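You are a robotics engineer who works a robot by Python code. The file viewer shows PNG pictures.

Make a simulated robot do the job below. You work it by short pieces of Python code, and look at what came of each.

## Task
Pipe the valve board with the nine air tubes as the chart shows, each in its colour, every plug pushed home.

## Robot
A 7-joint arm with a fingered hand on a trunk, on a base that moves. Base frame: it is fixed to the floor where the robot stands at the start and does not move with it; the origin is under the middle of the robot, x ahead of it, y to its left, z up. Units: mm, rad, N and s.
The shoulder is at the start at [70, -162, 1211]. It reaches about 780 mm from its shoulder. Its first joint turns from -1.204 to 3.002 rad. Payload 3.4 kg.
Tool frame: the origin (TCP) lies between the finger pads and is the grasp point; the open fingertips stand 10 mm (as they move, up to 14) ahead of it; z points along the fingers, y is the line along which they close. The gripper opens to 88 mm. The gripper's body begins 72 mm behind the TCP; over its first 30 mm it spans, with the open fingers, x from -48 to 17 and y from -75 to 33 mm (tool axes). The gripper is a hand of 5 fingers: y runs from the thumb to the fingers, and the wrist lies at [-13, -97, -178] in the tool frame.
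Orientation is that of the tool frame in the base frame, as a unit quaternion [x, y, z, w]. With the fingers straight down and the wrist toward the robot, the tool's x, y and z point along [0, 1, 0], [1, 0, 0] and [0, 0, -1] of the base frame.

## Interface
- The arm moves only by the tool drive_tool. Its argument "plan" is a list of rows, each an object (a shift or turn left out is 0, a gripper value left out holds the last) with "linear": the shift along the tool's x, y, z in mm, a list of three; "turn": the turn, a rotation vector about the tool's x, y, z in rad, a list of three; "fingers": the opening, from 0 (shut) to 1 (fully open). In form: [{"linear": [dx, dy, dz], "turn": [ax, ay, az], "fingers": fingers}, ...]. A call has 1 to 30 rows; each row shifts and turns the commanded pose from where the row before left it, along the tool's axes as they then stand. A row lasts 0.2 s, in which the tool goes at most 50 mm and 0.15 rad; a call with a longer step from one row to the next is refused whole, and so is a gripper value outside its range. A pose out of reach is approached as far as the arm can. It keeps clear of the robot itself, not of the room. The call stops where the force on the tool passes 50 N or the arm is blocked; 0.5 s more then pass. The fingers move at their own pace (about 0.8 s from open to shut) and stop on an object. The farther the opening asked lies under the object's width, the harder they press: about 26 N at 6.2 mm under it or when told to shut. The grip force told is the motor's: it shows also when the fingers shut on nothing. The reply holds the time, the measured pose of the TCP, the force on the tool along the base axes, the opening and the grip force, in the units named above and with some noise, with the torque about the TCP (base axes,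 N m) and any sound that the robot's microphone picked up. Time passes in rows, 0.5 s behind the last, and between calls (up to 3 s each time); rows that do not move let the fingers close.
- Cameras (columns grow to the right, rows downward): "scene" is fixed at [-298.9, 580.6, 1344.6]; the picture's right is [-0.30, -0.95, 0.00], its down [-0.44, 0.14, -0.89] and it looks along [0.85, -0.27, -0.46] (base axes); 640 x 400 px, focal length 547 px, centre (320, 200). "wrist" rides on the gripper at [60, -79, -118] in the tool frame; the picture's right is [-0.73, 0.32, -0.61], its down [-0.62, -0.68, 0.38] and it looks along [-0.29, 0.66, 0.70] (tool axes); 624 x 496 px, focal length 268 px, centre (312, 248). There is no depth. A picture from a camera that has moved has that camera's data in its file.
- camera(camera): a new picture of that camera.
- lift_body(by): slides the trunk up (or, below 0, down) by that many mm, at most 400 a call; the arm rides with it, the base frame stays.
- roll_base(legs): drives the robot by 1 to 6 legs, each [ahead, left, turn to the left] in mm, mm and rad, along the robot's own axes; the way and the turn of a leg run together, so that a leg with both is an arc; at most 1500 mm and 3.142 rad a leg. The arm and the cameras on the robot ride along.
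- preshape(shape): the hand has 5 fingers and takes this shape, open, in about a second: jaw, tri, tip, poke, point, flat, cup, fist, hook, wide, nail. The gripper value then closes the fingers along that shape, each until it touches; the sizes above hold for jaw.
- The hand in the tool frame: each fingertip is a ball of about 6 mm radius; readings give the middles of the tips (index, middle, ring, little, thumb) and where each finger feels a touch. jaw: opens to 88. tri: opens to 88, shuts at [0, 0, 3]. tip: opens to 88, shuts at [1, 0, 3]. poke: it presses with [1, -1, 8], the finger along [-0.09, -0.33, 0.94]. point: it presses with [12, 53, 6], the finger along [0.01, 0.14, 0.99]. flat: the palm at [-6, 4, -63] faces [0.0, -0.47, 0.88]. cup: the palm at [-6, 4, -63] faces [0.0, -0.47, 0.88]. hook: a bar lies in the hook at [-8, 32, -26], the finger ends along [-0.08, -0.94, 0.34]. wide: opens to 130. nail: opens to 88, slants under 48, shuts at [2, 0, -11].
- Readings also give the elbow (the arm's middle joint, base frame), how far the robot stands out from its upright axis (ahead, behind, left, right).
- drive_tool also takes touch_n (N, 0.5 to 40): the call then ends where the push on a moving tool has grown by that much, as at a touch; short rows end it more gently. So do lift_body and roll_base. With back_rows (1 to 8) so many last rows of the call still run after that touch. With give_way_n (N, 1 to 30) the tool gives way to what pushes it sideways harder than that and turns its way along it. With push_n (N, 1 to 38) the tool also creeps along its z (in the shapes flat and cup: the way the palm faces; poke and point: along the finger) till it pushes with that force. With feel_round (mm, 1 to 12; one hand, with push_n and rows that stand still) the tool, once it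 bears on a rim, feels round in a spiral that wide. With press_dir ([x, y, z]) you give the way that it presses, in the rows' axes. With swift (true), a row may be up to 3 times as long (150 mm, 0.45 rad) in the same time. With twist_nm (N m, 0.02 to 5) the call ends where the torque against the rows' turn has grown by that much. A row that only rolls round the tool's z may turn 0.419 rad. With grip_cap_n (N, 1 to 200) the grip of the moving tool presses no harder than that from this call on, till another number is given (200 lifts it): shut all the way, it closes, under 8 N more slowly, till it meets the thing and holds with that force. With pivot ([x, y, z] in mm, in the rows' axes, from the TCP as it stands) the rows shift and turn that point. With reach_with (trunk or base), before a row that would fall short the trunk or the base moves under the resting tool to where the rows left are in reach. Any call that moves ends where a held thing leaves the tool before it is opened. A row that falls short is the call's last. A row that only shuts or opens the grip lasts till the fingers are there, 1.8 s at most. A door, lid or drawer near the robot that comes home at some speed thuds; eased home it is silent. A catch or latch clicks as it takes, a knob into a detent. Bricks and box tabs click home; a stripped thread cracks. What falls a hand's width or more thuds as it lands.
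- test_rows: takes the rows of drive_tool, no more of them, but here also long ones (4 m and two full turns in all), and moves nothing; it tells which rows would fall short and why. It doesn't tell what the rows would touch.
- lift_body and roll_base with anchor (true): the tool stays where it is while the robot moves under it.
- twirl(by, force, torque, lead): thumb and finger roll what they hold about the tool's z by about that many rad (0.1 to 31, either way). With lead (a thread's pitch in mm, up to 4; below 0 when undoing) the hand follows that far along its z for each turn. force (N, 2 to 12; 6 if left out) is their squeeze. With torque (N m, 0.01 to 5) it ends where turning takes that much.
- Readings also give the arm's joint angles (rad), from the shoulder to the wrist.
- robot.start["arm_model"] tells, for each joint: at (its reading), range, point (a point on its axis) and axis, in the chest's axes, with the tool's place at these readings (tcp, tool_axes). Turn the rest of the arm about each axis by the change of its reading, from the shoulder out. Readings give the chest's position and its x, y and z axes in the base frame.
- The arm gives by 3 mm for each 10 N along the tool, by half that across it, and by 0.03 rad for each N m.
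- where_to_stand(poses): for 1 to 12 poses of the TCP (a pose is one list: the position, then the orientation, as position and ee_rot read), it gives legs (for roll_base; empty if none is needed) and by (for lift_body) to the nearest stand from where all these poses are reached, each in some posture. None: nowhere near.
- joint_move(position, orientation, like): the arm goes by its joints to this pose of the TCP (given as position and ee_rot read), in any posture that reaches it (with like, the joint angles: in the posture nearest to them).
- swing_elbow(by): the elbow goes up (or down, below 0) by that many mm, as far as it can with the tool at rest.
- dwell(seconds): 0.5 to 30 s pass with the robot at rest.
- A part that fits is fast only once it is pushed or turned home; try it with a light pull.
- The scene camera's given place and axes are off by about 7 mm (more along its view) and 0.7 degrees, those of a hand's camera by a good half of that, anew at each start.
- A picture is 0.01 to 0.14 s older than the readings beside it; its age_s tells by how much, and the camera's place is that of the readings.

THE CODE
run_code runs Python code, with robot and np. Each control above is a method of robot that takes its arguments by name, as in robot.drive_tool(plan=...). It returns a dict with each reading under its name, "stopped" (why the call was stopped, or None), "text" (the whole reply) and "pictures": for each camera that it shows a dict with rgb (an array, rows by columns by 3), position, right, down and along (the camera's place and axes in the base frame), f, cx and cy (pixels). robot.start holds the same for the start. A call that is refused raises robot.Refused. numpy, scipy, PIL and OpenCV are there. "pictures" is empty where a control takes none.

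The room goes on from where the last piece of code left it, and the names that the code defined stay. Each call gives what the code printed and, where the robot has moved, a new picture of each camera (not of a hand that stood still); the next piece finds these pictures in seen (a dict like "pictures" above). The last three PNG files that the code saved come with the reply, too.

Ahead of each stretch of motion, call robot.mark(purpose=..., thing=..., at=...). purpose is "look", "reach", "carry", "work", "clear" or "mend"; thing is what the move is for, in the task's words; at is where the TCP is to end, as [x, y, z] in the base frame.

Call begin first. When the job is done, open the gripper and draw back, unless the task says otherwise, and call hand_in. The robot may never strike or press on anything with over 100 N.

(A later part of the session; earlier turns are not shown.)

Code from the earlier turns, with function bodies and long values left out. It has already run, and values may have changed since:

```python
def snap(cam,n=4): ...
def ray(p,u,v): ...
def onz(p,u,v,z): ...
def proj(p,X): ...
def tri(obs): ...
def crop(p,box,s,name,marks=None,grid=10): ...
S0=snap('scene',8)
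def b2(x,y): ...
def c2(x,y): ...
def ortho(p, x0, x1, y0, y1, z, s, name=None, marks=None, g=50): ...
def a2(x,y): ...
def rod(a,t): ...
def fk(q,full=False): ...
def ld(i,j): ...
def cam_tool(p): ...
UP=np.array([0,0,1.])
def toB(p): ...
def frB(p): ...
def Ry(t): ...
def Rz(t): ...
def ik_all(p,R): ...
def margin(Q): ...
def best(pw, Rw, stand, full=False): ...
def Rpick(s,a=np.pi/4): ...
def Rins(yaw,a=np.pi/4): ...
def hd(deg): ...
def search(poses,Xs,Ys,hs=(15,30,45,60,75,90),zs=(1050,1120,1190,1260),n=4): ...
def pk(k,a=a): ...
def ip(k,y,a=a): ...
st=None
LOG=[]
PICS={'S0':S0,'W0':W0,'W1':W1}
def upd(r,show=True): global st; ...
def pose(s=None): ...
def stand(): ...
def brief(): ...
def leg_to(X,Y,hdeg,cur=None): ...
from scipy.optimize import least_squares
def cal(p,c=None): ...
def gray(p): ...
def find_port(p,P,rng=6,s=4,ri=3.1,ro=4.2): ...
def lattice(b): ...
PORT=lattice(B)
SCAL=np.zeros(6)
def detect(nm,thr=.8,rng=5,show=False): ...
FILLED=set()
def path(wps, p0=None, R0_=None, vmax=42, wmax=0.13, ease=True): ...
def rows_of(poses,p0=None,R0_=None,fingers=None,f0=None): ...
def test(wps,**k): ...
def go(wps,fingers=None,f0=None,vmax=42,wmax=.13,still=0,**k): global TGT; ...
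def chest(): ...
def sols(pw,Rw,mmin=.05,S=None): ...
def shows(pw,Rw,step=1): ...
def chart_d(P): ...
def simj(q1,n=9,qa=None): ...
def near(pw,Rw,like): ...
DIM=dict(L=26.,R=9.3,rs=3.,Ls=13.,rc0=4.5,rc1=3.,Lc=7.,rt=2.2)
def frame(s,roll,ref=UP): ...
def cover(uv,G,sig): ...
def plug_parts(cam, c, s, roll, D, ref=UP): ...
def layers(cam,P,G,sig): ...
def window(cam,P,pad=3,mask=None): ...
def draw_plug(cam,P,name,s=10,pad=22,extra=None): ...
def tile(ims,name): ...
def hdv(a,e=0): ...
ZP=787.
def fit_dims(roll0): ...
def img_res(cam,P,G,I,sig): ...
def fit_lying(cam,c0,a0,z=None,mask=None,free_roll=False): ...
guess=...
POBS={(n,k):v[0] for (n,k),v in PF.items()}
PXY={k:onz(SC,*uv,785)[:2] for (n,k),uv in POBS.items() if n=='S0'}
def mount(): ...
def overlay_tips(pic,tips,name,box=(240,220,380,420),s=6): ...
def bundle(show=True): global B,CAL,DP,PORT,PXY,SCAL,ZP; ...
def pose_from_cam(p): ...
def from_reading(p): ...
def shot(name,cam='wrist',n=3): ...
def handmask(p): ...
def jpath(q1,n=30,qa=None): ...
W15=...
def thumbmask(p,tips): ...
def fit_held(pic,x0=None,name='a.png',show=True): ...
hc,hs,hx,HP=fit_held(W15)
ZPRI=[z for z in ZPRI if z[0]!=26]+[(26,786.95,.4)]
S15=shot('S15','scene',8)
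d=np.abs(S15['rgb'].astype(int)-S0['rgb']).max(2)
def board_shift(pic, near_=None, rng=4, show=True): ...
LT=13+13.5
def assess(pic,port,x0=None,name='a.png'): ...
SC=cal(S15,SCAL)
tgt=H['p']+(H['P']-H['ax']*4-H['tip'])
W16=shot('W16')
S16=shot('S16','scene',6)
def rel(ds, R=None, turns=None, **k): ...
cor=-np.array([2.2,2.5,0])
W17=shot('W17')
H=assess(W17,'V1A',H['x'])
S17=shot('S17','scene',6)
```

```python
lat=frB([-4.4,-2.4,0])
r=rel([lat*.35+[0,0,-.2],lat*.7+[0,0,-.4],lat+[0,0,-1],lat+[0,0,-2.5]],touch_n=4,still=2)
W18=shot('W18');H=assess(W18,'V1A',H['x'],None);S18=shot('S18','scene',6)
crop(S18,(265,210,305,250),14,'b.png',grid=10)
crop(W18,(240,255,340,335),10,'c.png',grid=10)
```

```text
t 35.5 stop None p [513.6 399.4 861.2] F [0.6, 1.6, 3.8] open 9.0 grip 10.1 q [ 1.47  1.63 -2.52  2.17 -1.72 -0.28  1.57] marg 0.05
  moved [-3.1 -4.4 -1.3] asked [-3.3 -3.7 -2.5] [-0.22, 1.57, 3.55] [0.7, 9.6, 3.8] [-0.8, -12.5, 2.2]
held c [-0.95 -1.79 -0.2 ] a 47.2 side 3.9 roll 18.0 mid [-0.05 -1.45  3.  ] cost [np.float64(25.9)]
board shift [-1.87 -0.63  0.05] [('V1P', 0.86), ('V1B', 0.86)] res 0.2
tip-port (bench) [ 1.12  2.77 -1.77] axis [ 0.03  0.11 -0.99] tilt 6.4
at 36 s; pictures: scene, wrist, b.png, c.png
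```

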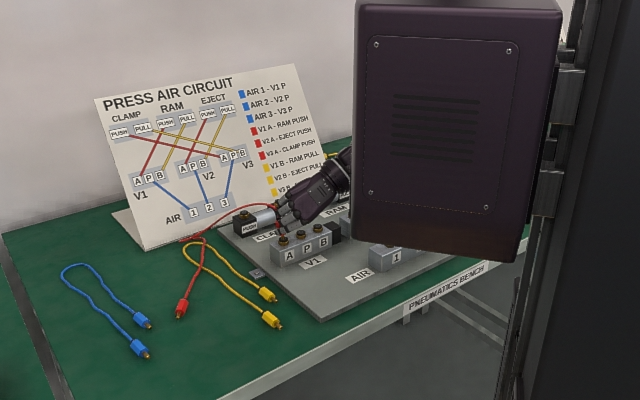

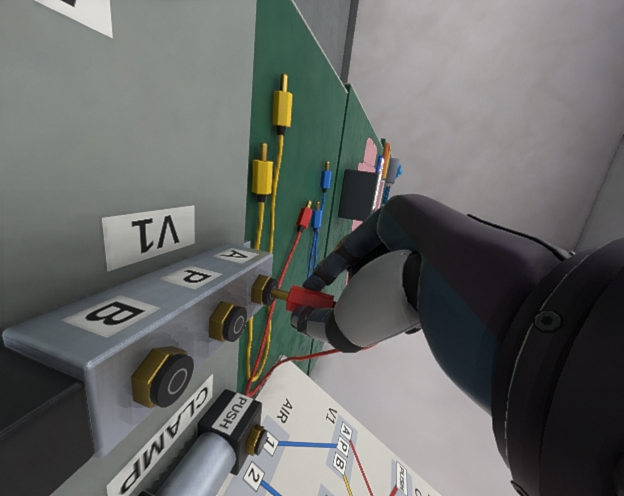

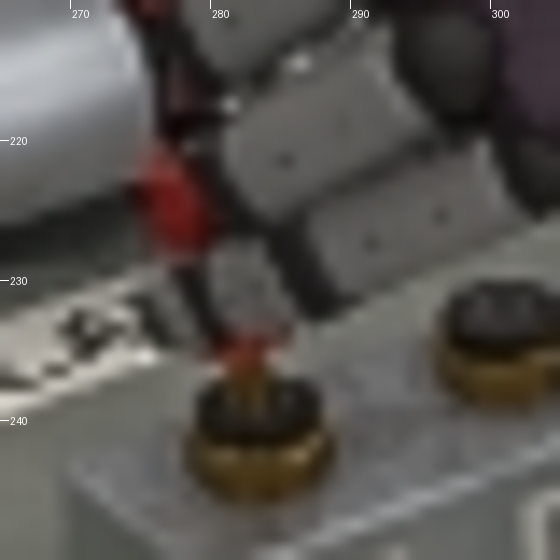

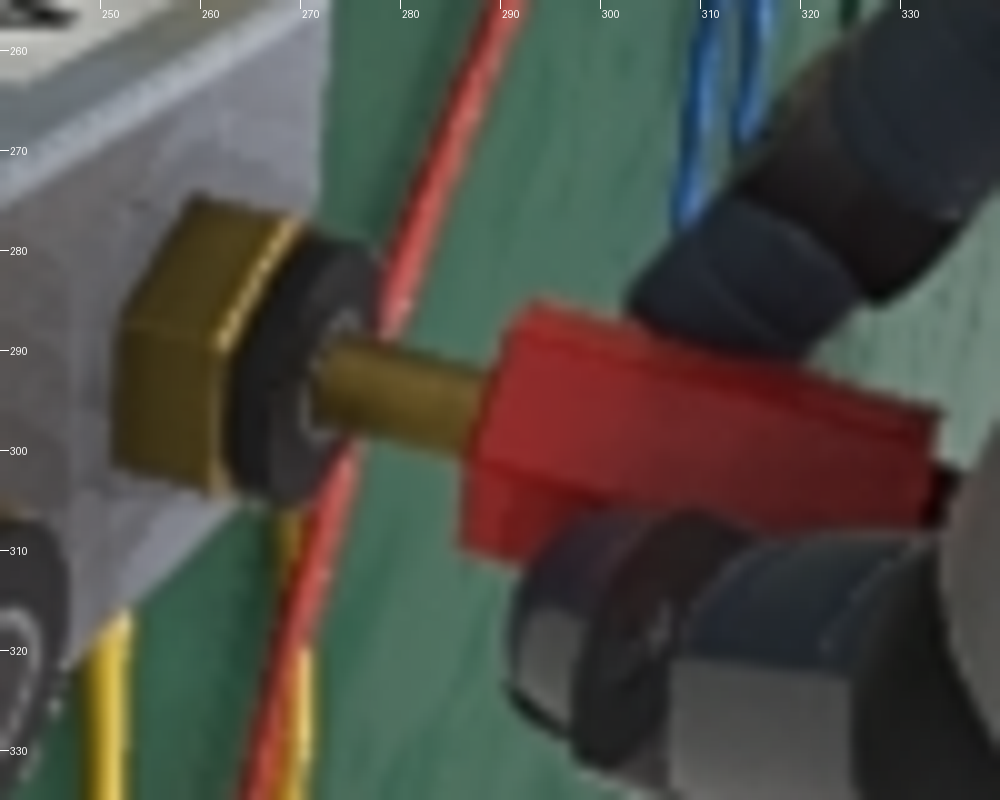

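```python
def pinch():
    p,R=pose();t=np.array(st['fingertips']);return p+R@((t[0]+t[4])/2)
print('pinch-port',toB(pinch()-H['P']),'c-port',toB(H['p']+H['R']@H['c']-H['P']),st['touch'])
lat=(H['P']-pinch())*[1,1,0];print(lat)
r=rel([lat*.5+[0,0,-1],lat+[0,0,-2],lat+[0,0,-3.5],lat+[0,0,-5]],touch_n=6,still=2)
W19=shot('W19');H=assess(W19,'V1A',H['x'],None);S19=shot('S19','scene',6)
crop(S19,(265,210,305,250),14,'b.png',grid=10)
crop(W19,(240,255,340,335),10,'c.png',grid=10);print(r['text'])
```

```text
pinch-port [ 1.55  1.14 21.75] c-port [ 0.21 -0.05 24.57] [[1.1, 5.5, 2.7], None, None, None, [-1.1, -7.9, 2.9]]
[-1.07 -1.6  -0.  ]
t 37.0 stop None p [512.6 399.6 857.7] F [1.2, -0.3, 7.9] open 10.1 grip 10.3 q [ 1.46  1.61 -2.53  2.17 -1.69 -0.31  1.54] marg 0.03
  moved [-1.   0.2 -3.5] asked [-1.1 -1.6 -5. ] [1.19, -0.72, 7.15] [0.6, 7.9, 3.7] [-1.1, -13.4, 0.7]
held c [-1.64 -1.15  0.96] a 45.2 side -0.8 roll 16.0 mid [-0.25 -2.75  2.2 ] cost [np.float64(32.9)]
board shift [-1.16  0.63  0.59] [('V1P', 0.84), ('V1B', 0.84)] res 0.1
tip-port (bench) [ 0.34  1.29 -6.2 ] axis [ 0.05  0.02 -1.  ] tilt 3.0
time: 37.0
position: [512.6, 399.6, 857.7]
ee_rot: [-0.382, 0.831, 0.173, 0.366]
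force: [1.2, -0.3, 7.9]
mean force: [1.19, -0.72, 7.15]
torque: [0.02, -0.02, 0.02]
opening: 10.1
grip_force: 10.3
shape: tip
fingertips: [[0.6, 7.9, 3.7], [-7.4, -1.3, -48.2], [-20.8, -2.5, -54.2], [-30.7, -3.4, -59.2], [-1.1, -13.4, 0.7]]
touch: [[1.0, 4.8, 3.5], -, -, -, [-1.1, -8.7, 1.5]]
joint angles: [1.459, 1.611, -2.532, 2.166, -1.693, -0.307, 1.543]
elbow: [534.9, 85.2, 1194.5]
joints allow a turn about the tool's z of: [1.047, -0.175]
trunk travel left (down, up): [-700.0, 240.0]
robot x, y, heading: [109.0, 286.7, 0.974]
stands out: [332.0, 261.0, 261.0, 538.0]
chest position: [110.4, 285.7, 1214.5]
chest axes: [[0.5635, 0.8261, 0.0009], [-0.8261, 0.5635, 0.002], [0.0012, -0.0018, 1.0]]
at 37 s; pictures: scene, wrist, b.png, c.png
```

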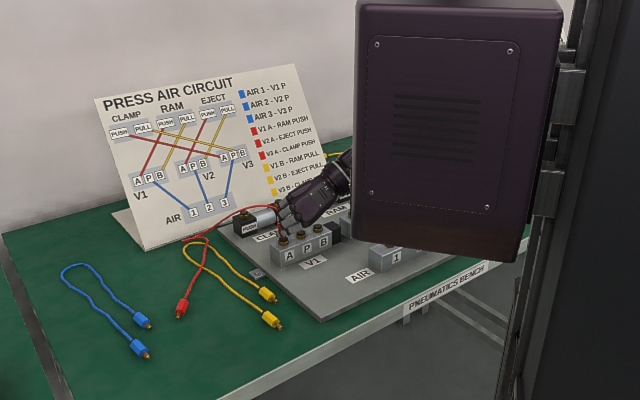

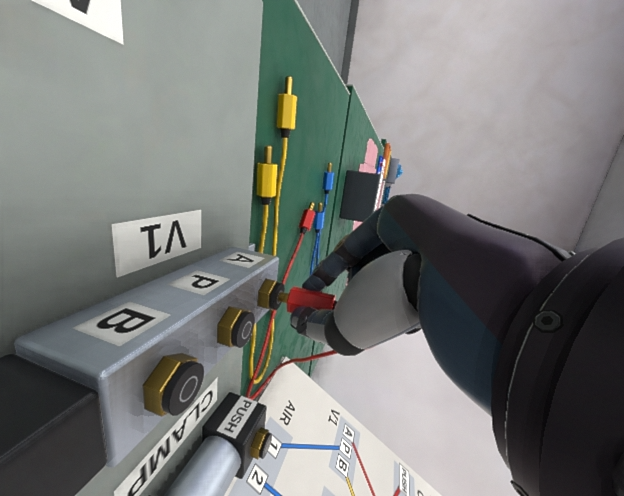

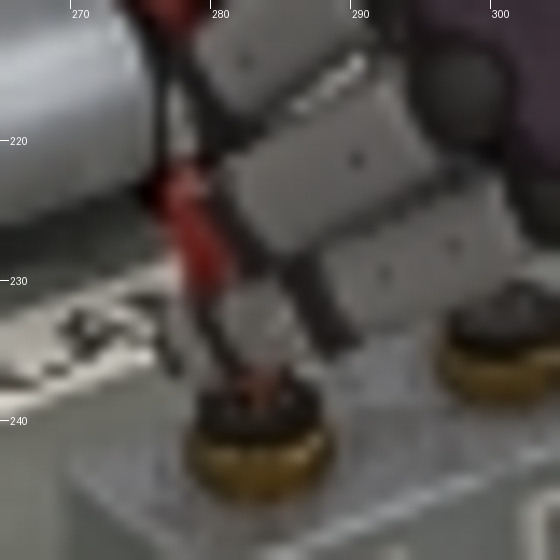

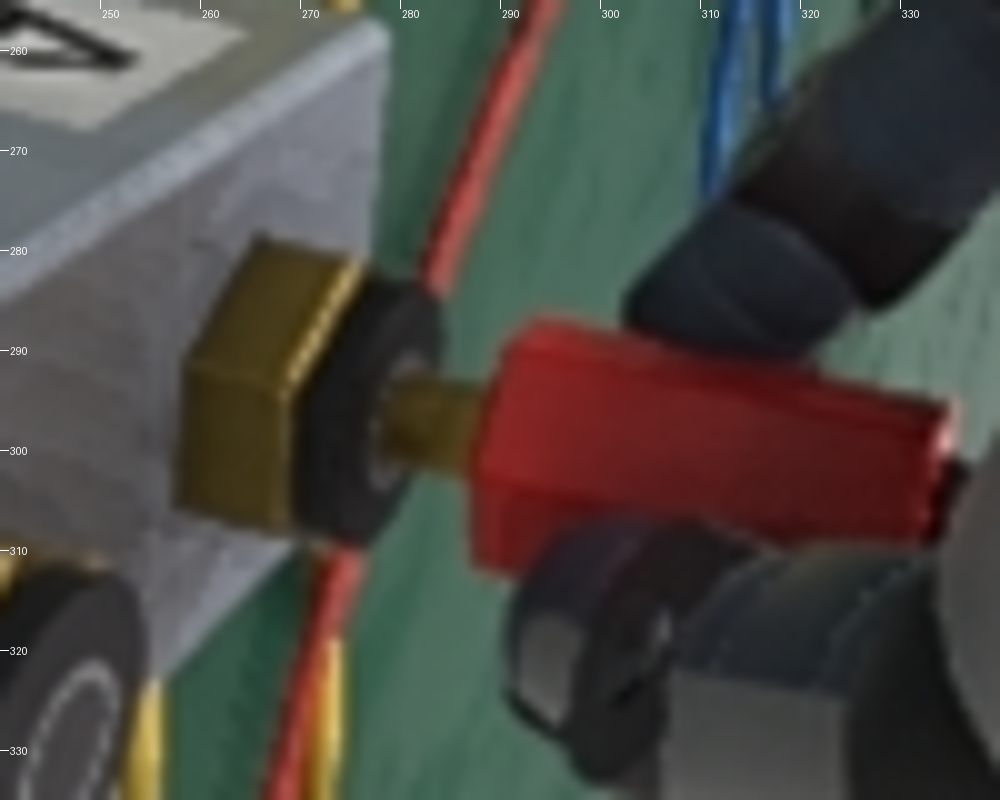

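```python
p,R=pose();print(robot.test_rows(plan=rows_of([(p+[0,0,-z],R) for z in(2,4,6,8,10,12)]))['text'])
r=rel([[0,0,-z] for z in(2,4,6,7.5)],touch_n=10,still=2)
W20=shot('W20');H=assess(W20,'V1A',H['x'],None)
crop(W20,(240,255,340,335),10,'c.png',grid=10);print(r['text'])
```

```text
every row is in reach
fingertips at the last pose, as now bent (base frame): [[508.0, 405.0, 840.0], [494.0, 373.0, 882.0], [498.0, 376.0, 896.0], [501.0, 378.0, 906.0], [524.0, 390.0, 844.0]]
t 38.4 stop None p [512.1 400.5 849.9] F [1.4, -1.6, 10.1] open 10.8 grip 9.7 q [ 1.44  1.58 -2.55  2.15 -1.67 -0.35  1.52] marg 0.02
  moved [-0.5  0.9 -7.8] asked [ 0.   0.  -7.5] [1.37, -0.82, 9.68] [0.7, 5.6, 2.9] [-0.2, -12.7, 2.3]
held c [-3.08 -4.69 -7.2 ] a 58.1 side 7.8 roll 18.0 mid [ 0.25 -3.55  2.6 ] cost [np.float64(24.8)]
board shift [-1.37  1.28 -0.37] [('V1P', 0.82), ('V1B', 0.84)] res 0.4
tip-port (bench) [ 0.65  2.32 -5.27] axis [ 0.17  0.26 -0.95] tilt 18.0
time: 38.4
position: [512.1, 400.5, 849.9]
ee_rot: [-0.381, 0.83, 0.173, 0.368]
force: [1.4, -1.6, 10.1]
mean force: [1.37, -0.82, 9.68]
torque: [-0.04, -0.05, 0.0]
opening: 10.8
grip_force: 9.7
shape: tip
fingertips: [[0.7, 5.6, 2.9], [-7.4, -1.3, -48.2], [-20.8, -2.5, -54.2], [-30.7, -3.4, -59.2], [-0.2, -12.7, 2.3]]
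touch: [[1.0, 3.8, 1.8], -, -, -, [0.0, -9.9, 1.2]]
joint angles: [1.44, 1.576, -2.548, 2.147, -1.672, -0.354, 1.525]
elbow: [544.3, 91.3, 1191.0]
joints allow a turn about the tool's z of: [1.222, -0.175]
trunk travel left (down, up): [-700.0, 240.0]
robot x, y, heading: [109.0, 286.7, 0.974]
stands out: [331.0, 261.0, 261.0, 536.0]
chest position: [109.7, 286.1, 1214.1]
chest axes: [[0.5634, 0.8262, 0.0011], [-0.8262, 0.5634, 0.002], [0.001, -0.002, 1.0]]
at 38 s; pictures: scene, wrist, c.png
```

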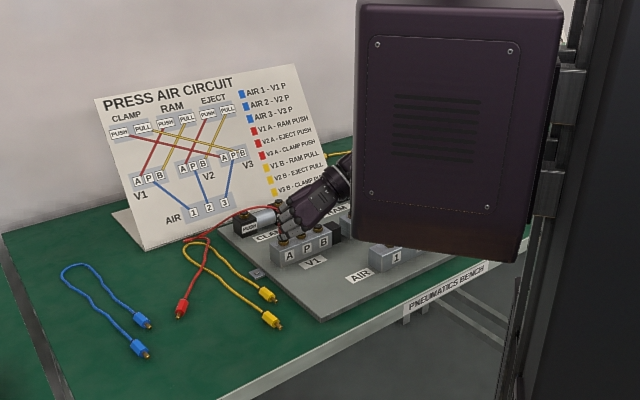

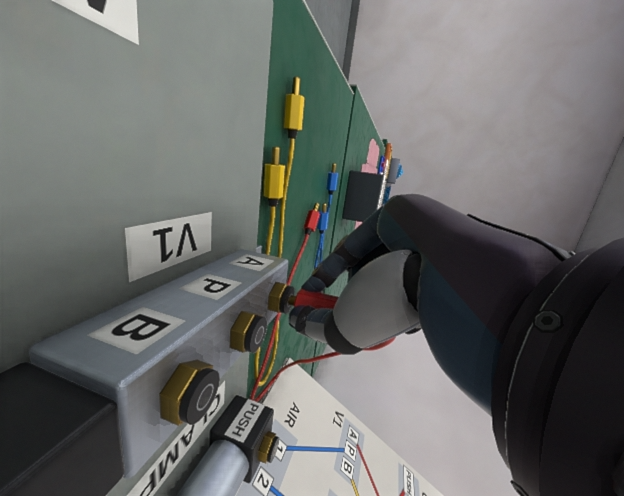

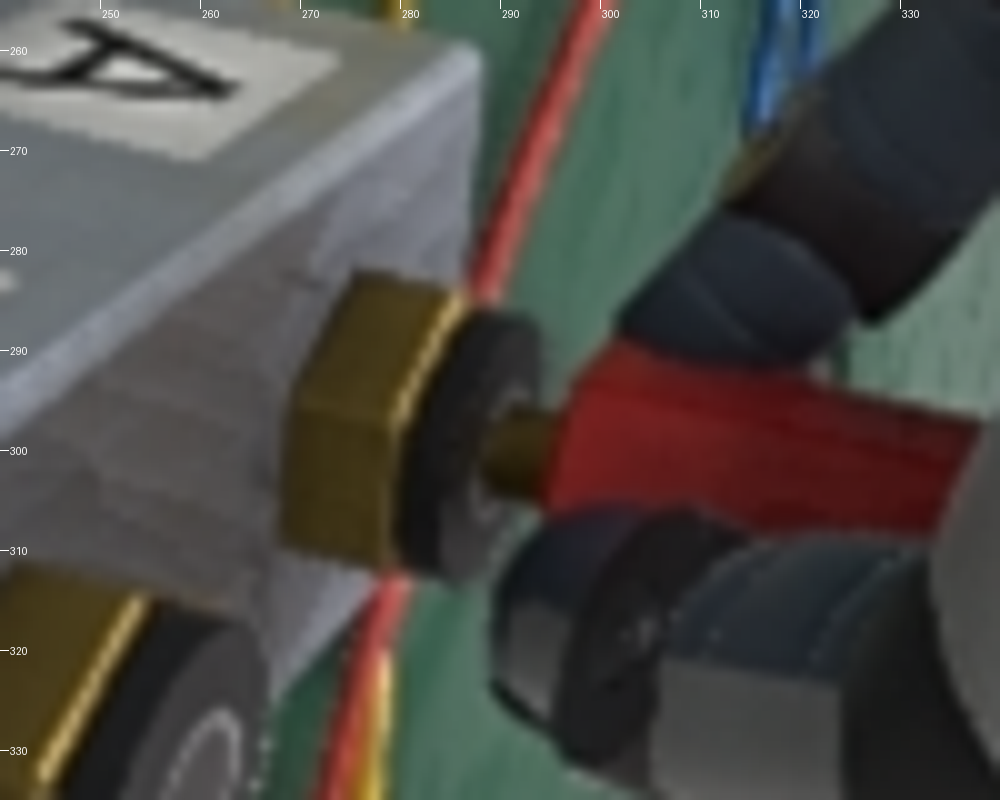

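```python
robot.mark(purpose='work',thing='red plug home in V1 A',at=(PORT['V1A']+[0,0,18]).round().tolist())
p,R=pose()
rows=[{'fingers':.27}]+rows_of([(p+[0,0,z],R) for z in(4,10,14)])+[{'linear':[0,0,0]}]
r=upd(robot.drive_tool(plan=rows));print(st['fingertips'],st.get('touch'))
W21=shot('W21');crop(W21,(230,245,350,345),8,'a.png',grid=10)
d,_=board_shift(W21);print('pinch-port',toB(pinch()-PORT['V1A']-d))
r=upd(robot.drive_tool(plan=[{'fingers':0.}]+[{'linear':[0,0,0]}]*2,grip_cap_n=20));print(st['fingertips'],st.get('touch'))
W22=shot('W22');crop(W22,(230,245,350,345),8,'b.png',grid=10)
```

```text
t 41.6 stop None p [513.8 397.7 861.9] F [-0.2, 0.2, -0.8] open 24.3 grip 0.1 q [ 1.46  1.64 -2.51  2.18 -1.72 -0.28  1.57] marg 0.06
[[0.3, 17.7, 4.1], [-7.8, -4.4, -40.5], [-20.4, -5.6, -46.5], [-31.0, -6.7, -51.6], [0.7, -19.2, 1.9]] None
board shift [-1.26 -0.7  -0.36] [('V1P', 0.86), ('V1B', 0.87)] res 0.1
pinch-port [-0.04  0.17 22.46]
t 43.7 stop None p [513.8 397.9 861.8] F [-0.5, 0.5, 0.3] open 4.5 grip 20.3 q [ 1.46  1.64 -2.51  2.18 -1.72 -0.28  1.57] marg 0.06
[[0.5, 7.7, 4.4], [-6.1, -2.0, -47.7], [-20.7, -5.9, -52.8], [-29.6, -6.0, -57.9], [-0.9, -12.1, 2.0]] [[0.8, 4.9, 4.4], None, None, None, [0.2, -9.2, 2.2]]
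at 44 s; pictures: scene, wrist, a.png, b.png
```

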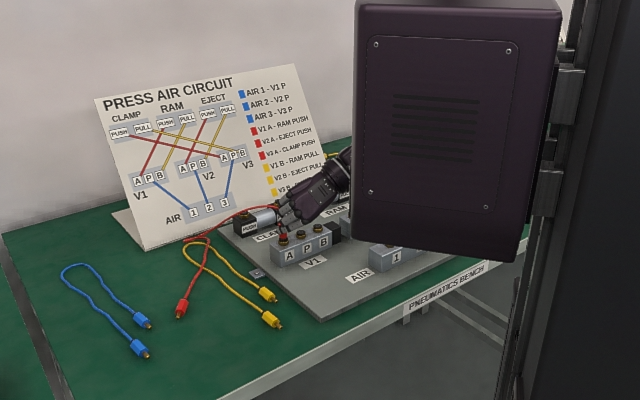

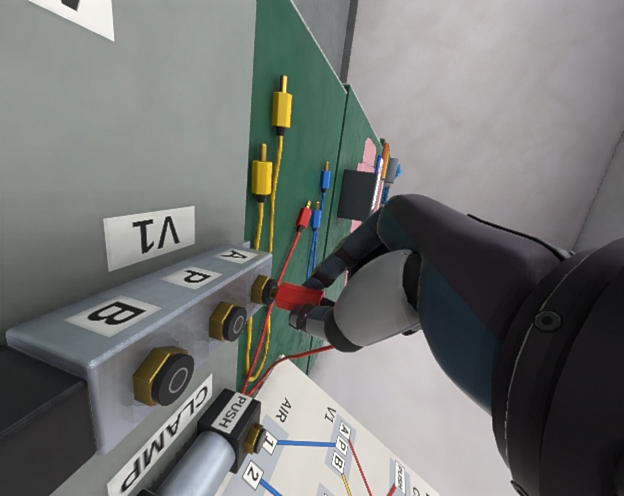

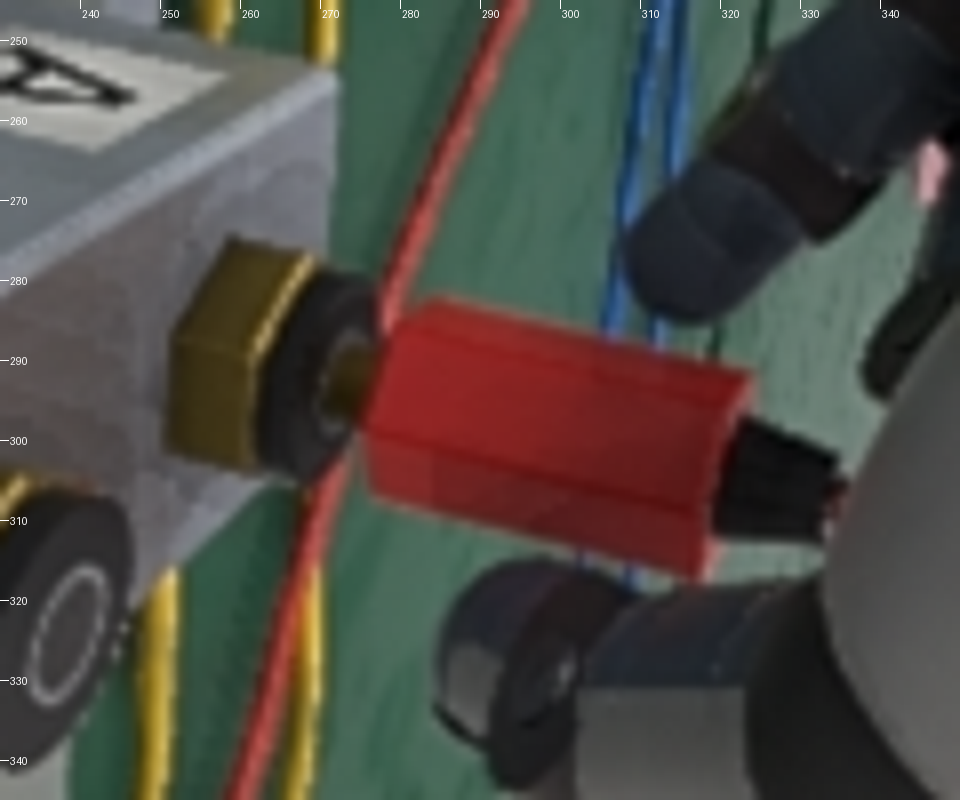

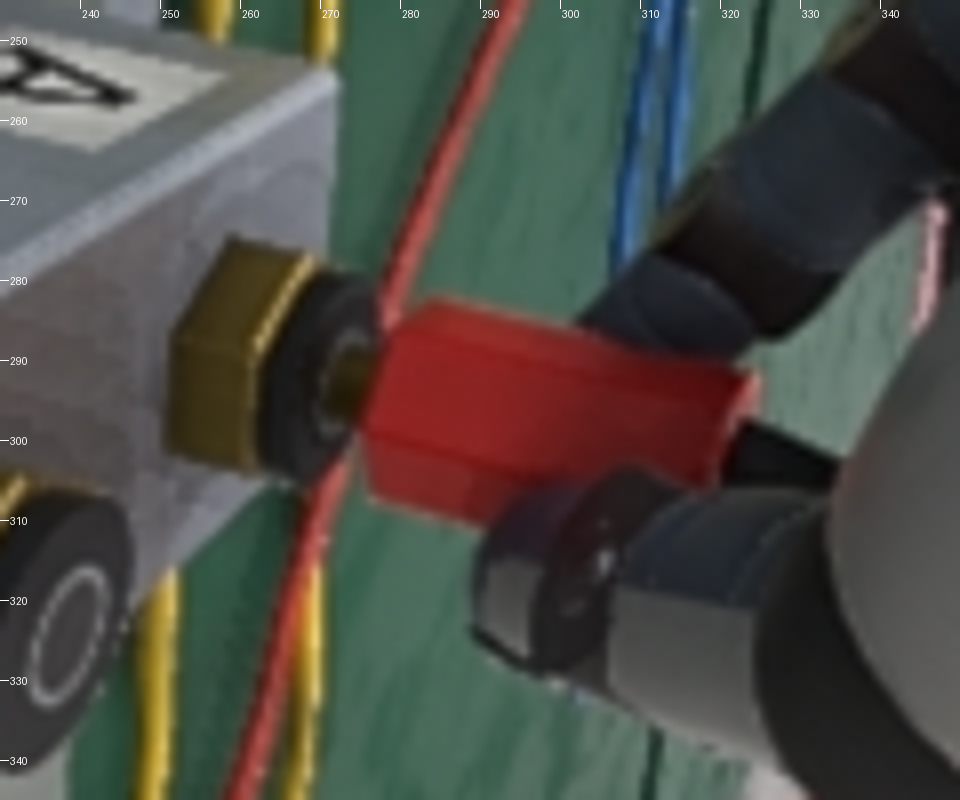

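```python
r=rel([[0,0,-z] for z in(2,4,6,8,10)],touch_n=20,still=1);print(r['text'])
W23=shot('W23');crop(W23,(230,245,350,345),8,'a.png',grid=10)
```

```text
t 45.2 stop None p [512.  398.1 857.8] F [2.0, 0.7, 16.3] open 4.4 grip 19.6 q [ 1.44  1.61 -2.52  2.16 -1.71 -0.33  1.55] marg 0.04
  moved [-1.8  0.2 -4. ] asked [  0   0 -10] None [1.7, 6.8, 4.5] [-4.5, -11.7, 1.9]
time: 45.2
position: [512.0, 398.1, 857.8]
ee_rot: [-0.379, 0.829, 0.176, 0.372]
force: [2.0, 0.7, 16.3]
torque: [0.08, -0.01, -0.03]
opening: 4.4
grip_force: 19.6
shape: tip
fingertips: [[1.7, 6.8, 4.5], [-7.1, -2.1, -49.2], [-20.7, -4.1, -55.0], [-31.2, -4.4, -59.2], [-4.5, -11.7, 1.9]]
touch: [[1.3, 5.8, 4.2], -, -, -, [-3.9, -8.8, 2.5]]
joint angles: [1.438, 1.609, -2.525, 2.164, -1.71, -0.333, 1.55]
elbow: [538.8, 83.9, 1192.1]
joints allow a turn about the tool's z of: [1.222, -0.175]
trunk travel left (down, up): [-700.0, 240.0]
robot x, y, heading: [109.0, 286.7, 0.974]
stands out: [331.0, 261.0, 261.0, 537.0]
chest position: [108.9, 286.3, 1213.3]
chest axes: [[0.5634, 0.8262, 0.0012], [-0.8262, 0.5634, 0.0013], [0.0004, -0.0017, 1.0]]
at 45 s; pictures: scene, wrist, a.png
```

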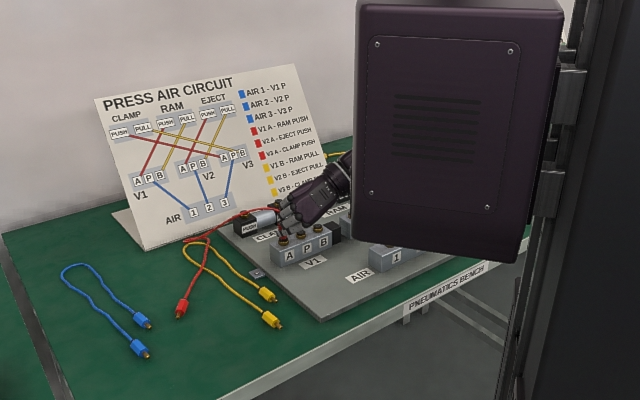

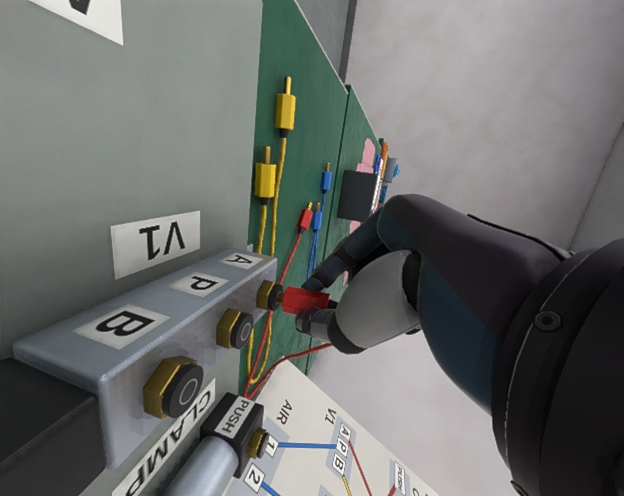

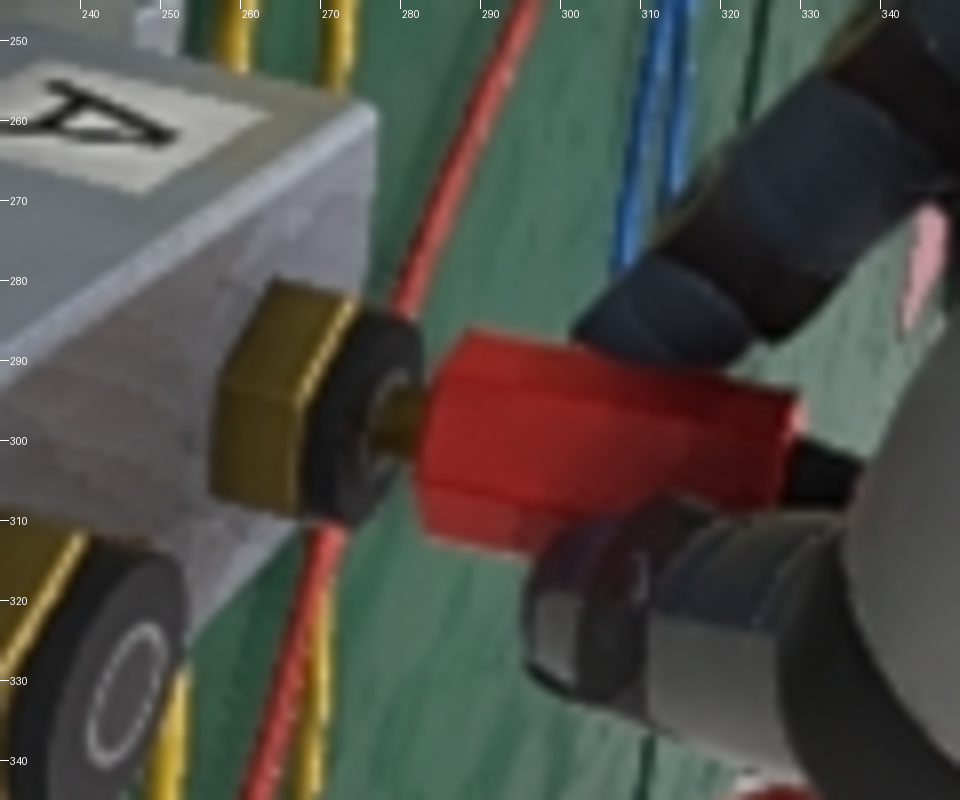

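```python
print([ (l['time'],k,l[k]) for l in LOG for k in l if 'sound' in k or 'hear' in k])
r=rel([[0,0,-z] for z in(1.5,3,4.5)],touch_n=10,still=1,grip_cap_n=24);print(r['text'])
W24=shot('W24');crop(W24,(230,245,350,345),8,'a.png',grid=10)
```

```text
[]
t 46.2 stop None p [510.8 398.7 855.3] F [1.5, -3.2, 19.5] open 4.2 grip 24.3 q [ 1.43  1.59 -2.53  2.16 -1.68 -0.35  1.53] marg 0.03
  moved [-1.2  0.6 -2.5] asked [ 0.   0.  -4.5] None [0.6, 6.2, 3.0] [-6.9, -11.9, 1.4]
time: 46.2
position: [510.8, 398.7, 855.3]
ee_rot: [-0.378, 0.83, 0.177, 0.371]
force: [1.5, -3.2, 19.5]
torque: [0.09, 0.03, -0.04]
opening: 4.2
grip_force: 24.3
shape: tip
fingertips: [[0.6, 6.2, 3.0], [-7.1, -2.1, -49.2], [-20.7, -4.1, -55.0], [-31.2, -4.4, -59.2], [-6.9, -11.9, 1.4]]
touch: [[1.5, 4.1, 2.6], -, -, -, [-5.3, -9.3, 2.0]]
joint angles: [1.431, 1.593, -2.532, 2.159, -1.681, -0.351, 1.529]
elbow: [539.3, 85.7, 1188.5]
joints allow a turn about the tool's z of: [1.222, -0.175]
trunk travel left (down, up): [-700.0, 240.0]
robot x, y, heading: [109.0, 286.7, 0.974]
stands out: [333.0, 261.0, 261.0, 537.0]
chest position: [109.9, 284.7, 1214.2]
chest axes: [[0.5635, 0.8261, 0.002], [-0.8261, 0.5635, 0.0016], [0.0001, -0.0026, 1.0]]
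at 46 s; pictures: scene, wrist, a.png
```

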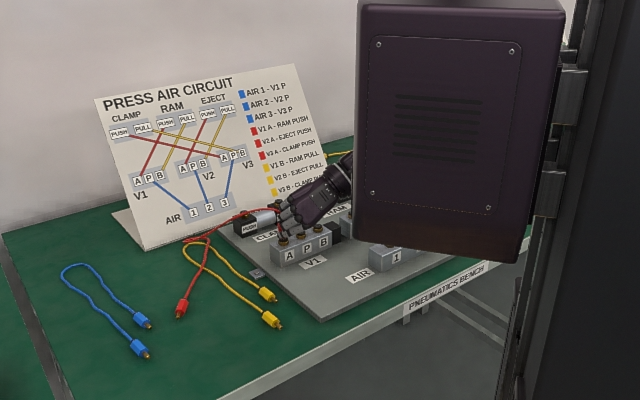

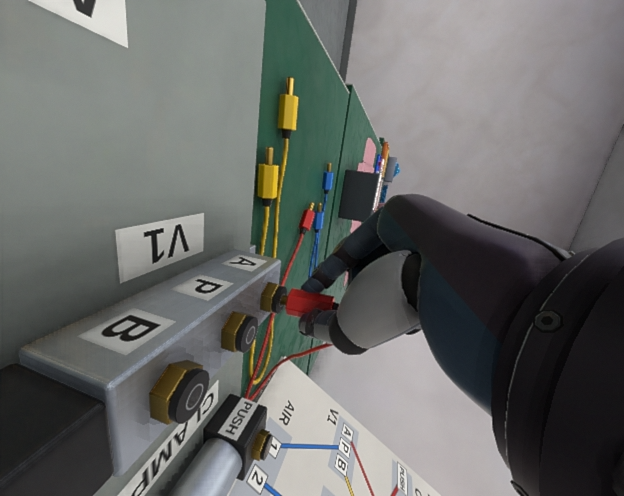

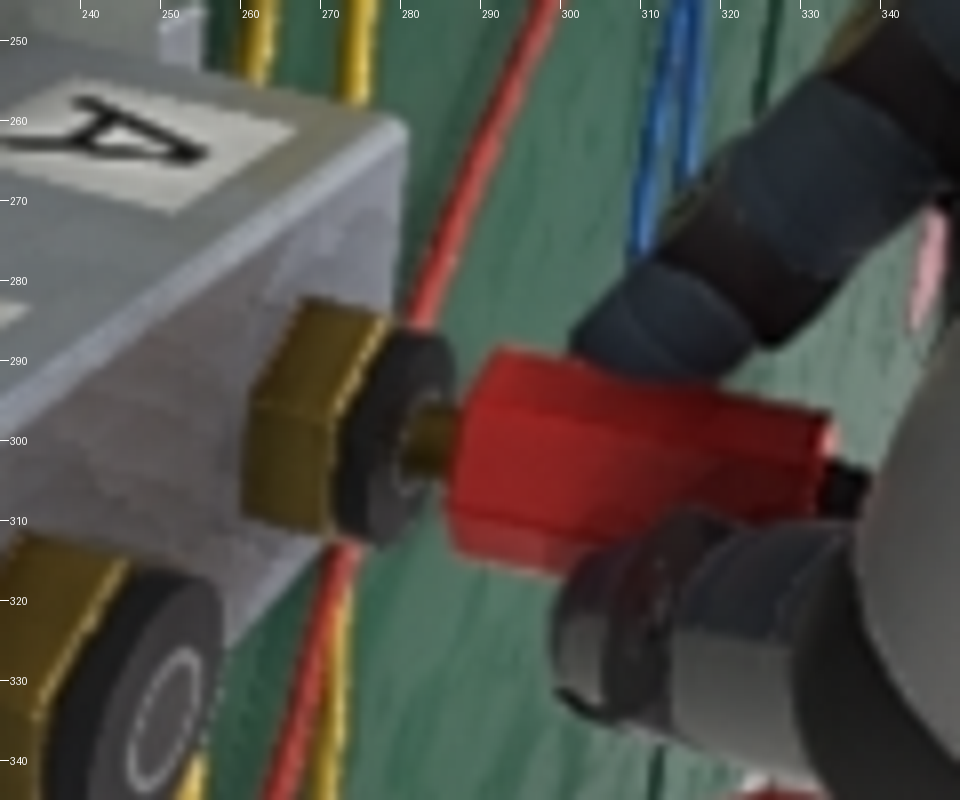

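```python
def fit_seated(pic,port,mask=None,roll0=(0,.35,.7),name=None):
    cam=cal(pic);d,_=board_shift(pic,show=False);P0_=PORT[port]+d
    mk=lambda x:plug_parts(cam,P0_+[x[2],x[3],13+x[0]],-UP,x[1],dict(DIM,Ls=max(x[0],.3)),ref=np.array([1.,0,0]))
    out=[]
    for r0 in roll0:
        x=np.array([4.,r0,0,0])
        for sig,pad in((1.4,4),(.7,2.)):
            G,I=window(cam,mk(x),pad,mask);f=lambda x:np.concatenate([img_res(cam,mk(x),G,I,sig),np.repeat(x[2:]*10,9)])
            o=least_squares(f,x,loss='soft_l1',f_scale=8,x_scale=[1,.1,1,1],max_nfev=12);x=o.x
        out.append((o.cost/len(G),x))
    x=min(out,key=lambda t:t[0])[1];print(port,'gap',x[0].round(2),x[1:])
    if name: draw_plug(cam,mk(x),name,pad=40)
    return x
x=fit_seated(W21,'V1A',None,name='a.png')
robot.mark(purpose='work',thing='light pull on the red plug in V1 A',at=(pose()[0]+[0,0,9]).round().tolist())
r=rel([[0.5,0,3],[1.5,0,6],[2.5,0,9],[3,0,12],[3,0,14.5]],still=2,grip_cap_n=16)
r2=r;W25=shot('W25');crop(W25,(230,245,350,345),8,'b.png',grid=10)
```

```text
V1A gap 6.45 [ 1.05 -2.26 -8.54]
t 47.7 stop None p [514.  397.1 861.3] F [-3.4, 2.4, 0.3] open 4.2 grip 16.0 q [ 1.43  1.63 -2.5   2.17 -1.74 -0.29  1.6 ] marg 0.07
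  moved [ 3.2 -1.6  6. ] asked [ 3.   0.  14.5] [-3.44, 2.33, 0.22] [0.5, 7.7, 4.5] [-2.5, -13.5, 2.0]
at 48 s; pictures: scene, wrist, a.png, b.png
```

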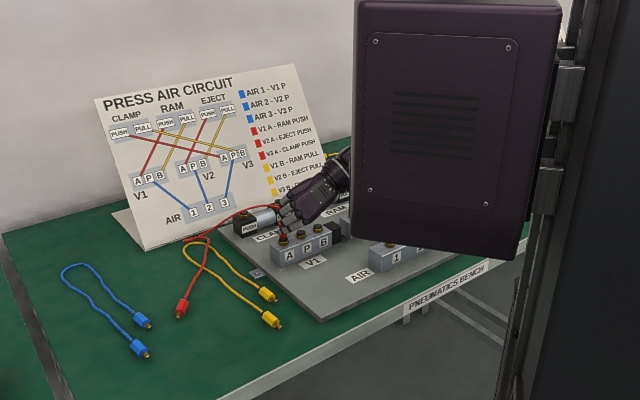

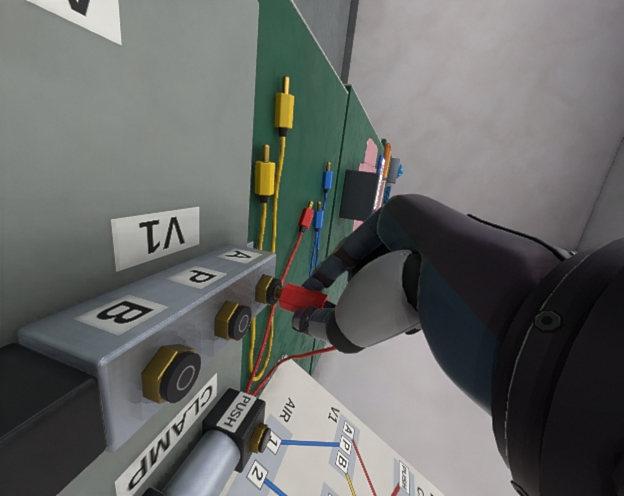

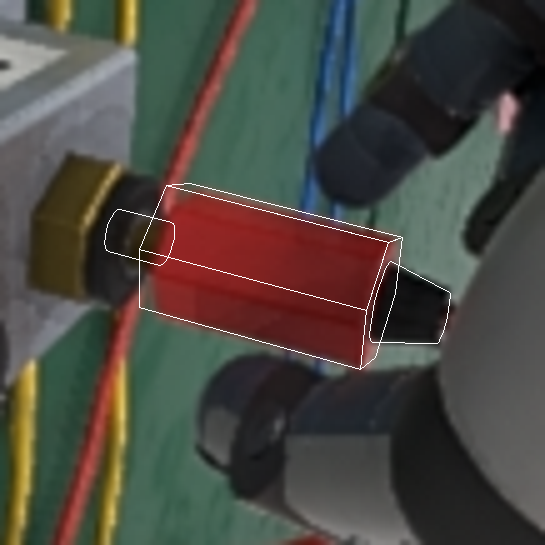

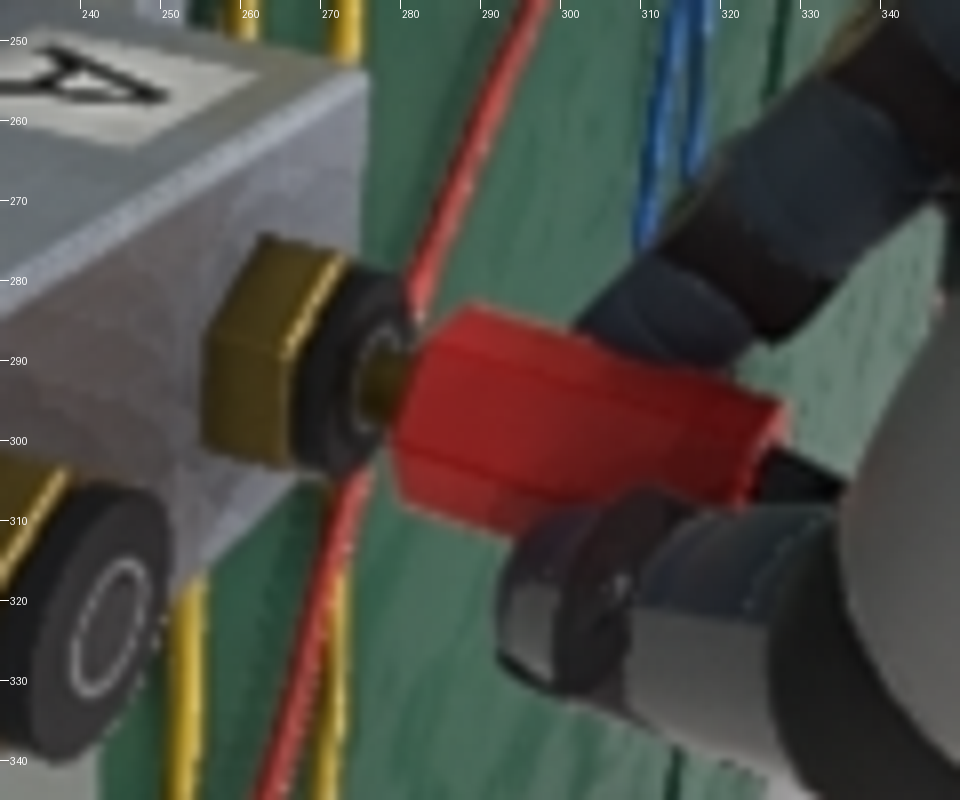

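```python
r=rel([[-1.5,.5,1],[-2.5,1,2.5],[-2.5,1,4],[-2.5,1,5.5]],still=2,touch_n=9)
W26=shot('W26');crop(W26,(230,245,350,345),8,'b.png',grid=10);print(r['text'])
```

```text
t 49.6 stop stopped in row 6: the held thing left the tool; the commanded pose is now the measured one p [514.3 398.4 867.5] F [-0.6, 0.1, -0.7] open 0.0 grip 16.2 q [ 1.42  1.64 -2.47  2.18 -1.69 -0.28  1.54] marg 0.1
  moved [0.3 1.3 6.2] asked [-2.5  1.   5.5] [0.33, -0.49, 0.25] [4.8, -17.2, -6.5] [-3.4, 7.7, -5.2]
time: 49.6
position: [514.3, 398.4, 867.5]
ee_rot: [-0.381, 0.831, 0.171, 0.367]
force: [-0.6, 0.1, -0.7]
mean force: [0.33, -0.49, 0.25]
torque: [0.0, 0.01, -0.02]
opening: 0.0
grip_force: 16.2
shape: tip
fingertips: [[4.8, -17.2, -6.5], [-6.8, -0.5, -49.1], [-20.7, -4.1, -55.0], [-31.2, -4.4, -59.2], [-3.4, 7.7, -5.2]]
joint angles: [1.421, 1.635, -2.47, 2.185, -1.689, -0.276, 1.539]
elbow: [530.7, 74.6, 1195.5]
joints allow a turn about the tool's z of: [1.047, -0.175]
trunk travel left (down, up): [-705.0, 235.0]
robot x, y, heading: [109.0, 286.7, 0.974]
stands out: [330.0, 261.0, 261.0, 539.0]
chest position: [110.8, 288.1, 1220.1]
chest axes: [[0.5634, 0.8262, 0.0003], [-0.8262, 0.5634, 0.0023], [0.0017, -0.0015, 1.0]]
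stopped in row 6: the held thing left the tool; the commanded pose is now the measured one
at 51 s; pictures: scene, wrist, b.png
```

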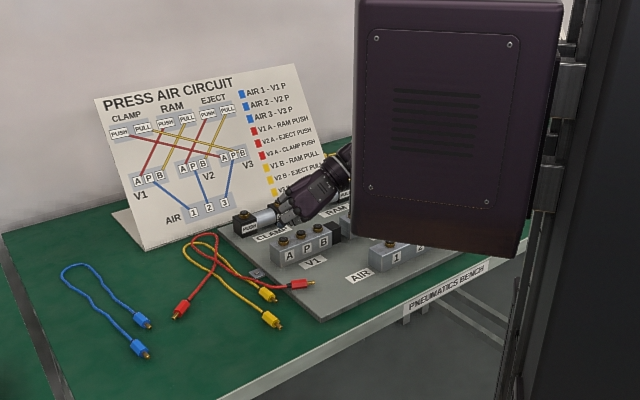

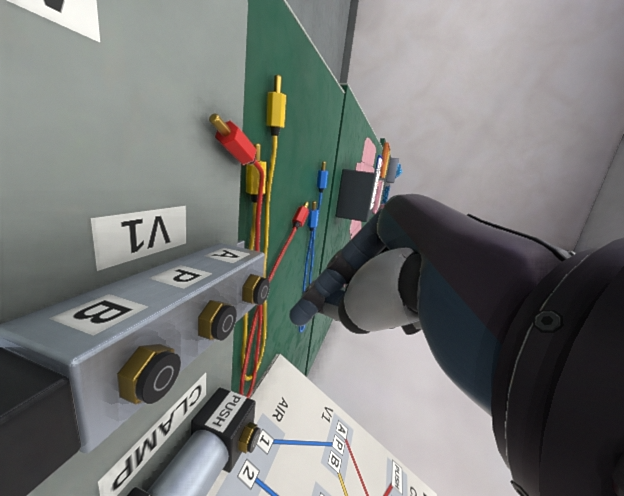

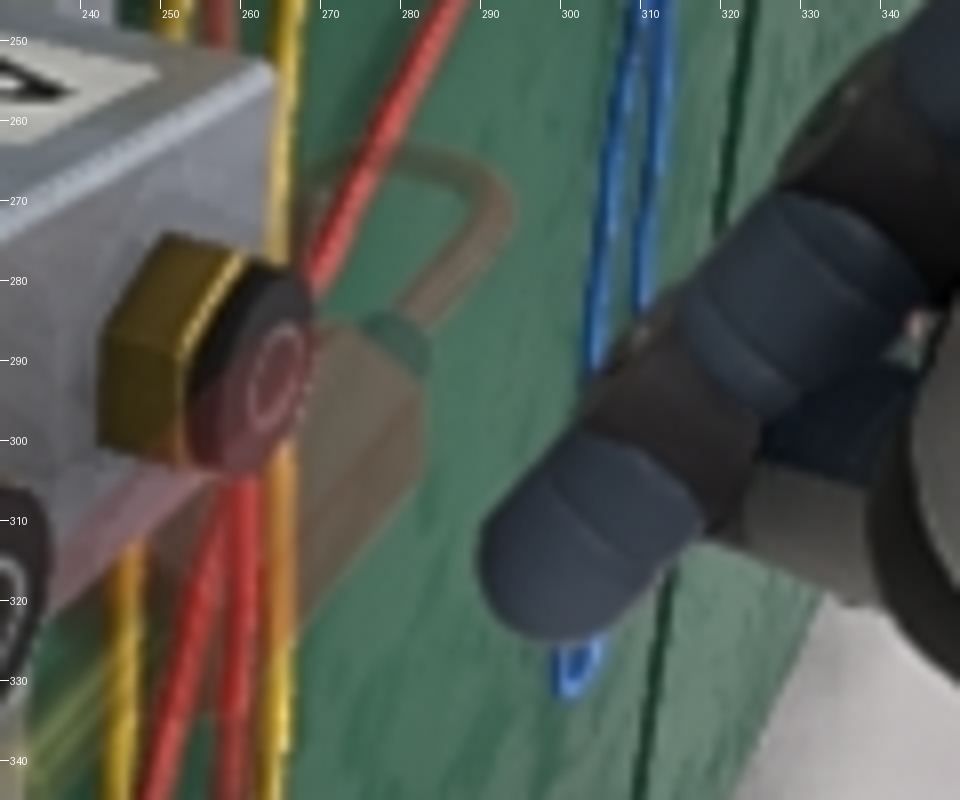

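```python
S27=shot('S27','scene',4);W27=shot('W27');SC=cal(S27,SCAL);cw=cal(W27)
print(tri([(SC,298.5,284),(cw,237,143)]),tri([(SC,182,308),(cw,303,216)]))
ortho(SC,300,750,250,720,787,2.2,'a.png')
crop(W27,(170,60,350,260),6,'b.png',grid=20)
for n in ('W17','W18','W19','W20','W21','W23','W24','W25'): print(n,PICS[n]['reply']['force'],PICS[n]['reply']['torque'])
```

```text
(array([428.74, 395.1 , 798.24]), [1.0, 1.0]) (array([437.39, 587.94, 789.12]), [0.6, 0.6])
W17 [-0.2, 0.8, 3.0] [-0.01, 0.03, -0.02]
W18 [0.6, 1.6, 3.8] [0.03, 0.0, -0.01]
W19 [1.2, -0.3, 7.9] [0.02, -0.02, 0.02]
W20 [1.4, -1.6, 10.1] [-0.04, -0.05, 0.0]
W21 [-0.2, 0.2, -0.8] [0.04, -0.01, -0.03]
W23 [2.0, 0.7, 16.3] [0.08, -0.01, -0.03]
W24 [1.5, -3.2, 19.5] [0.09, 0.03, -0.04]
W25 [-3.4, 2.4, 0.3] [0.01, 0.05, -0.01]
at 51 s; pictures: a.png, b.png
```

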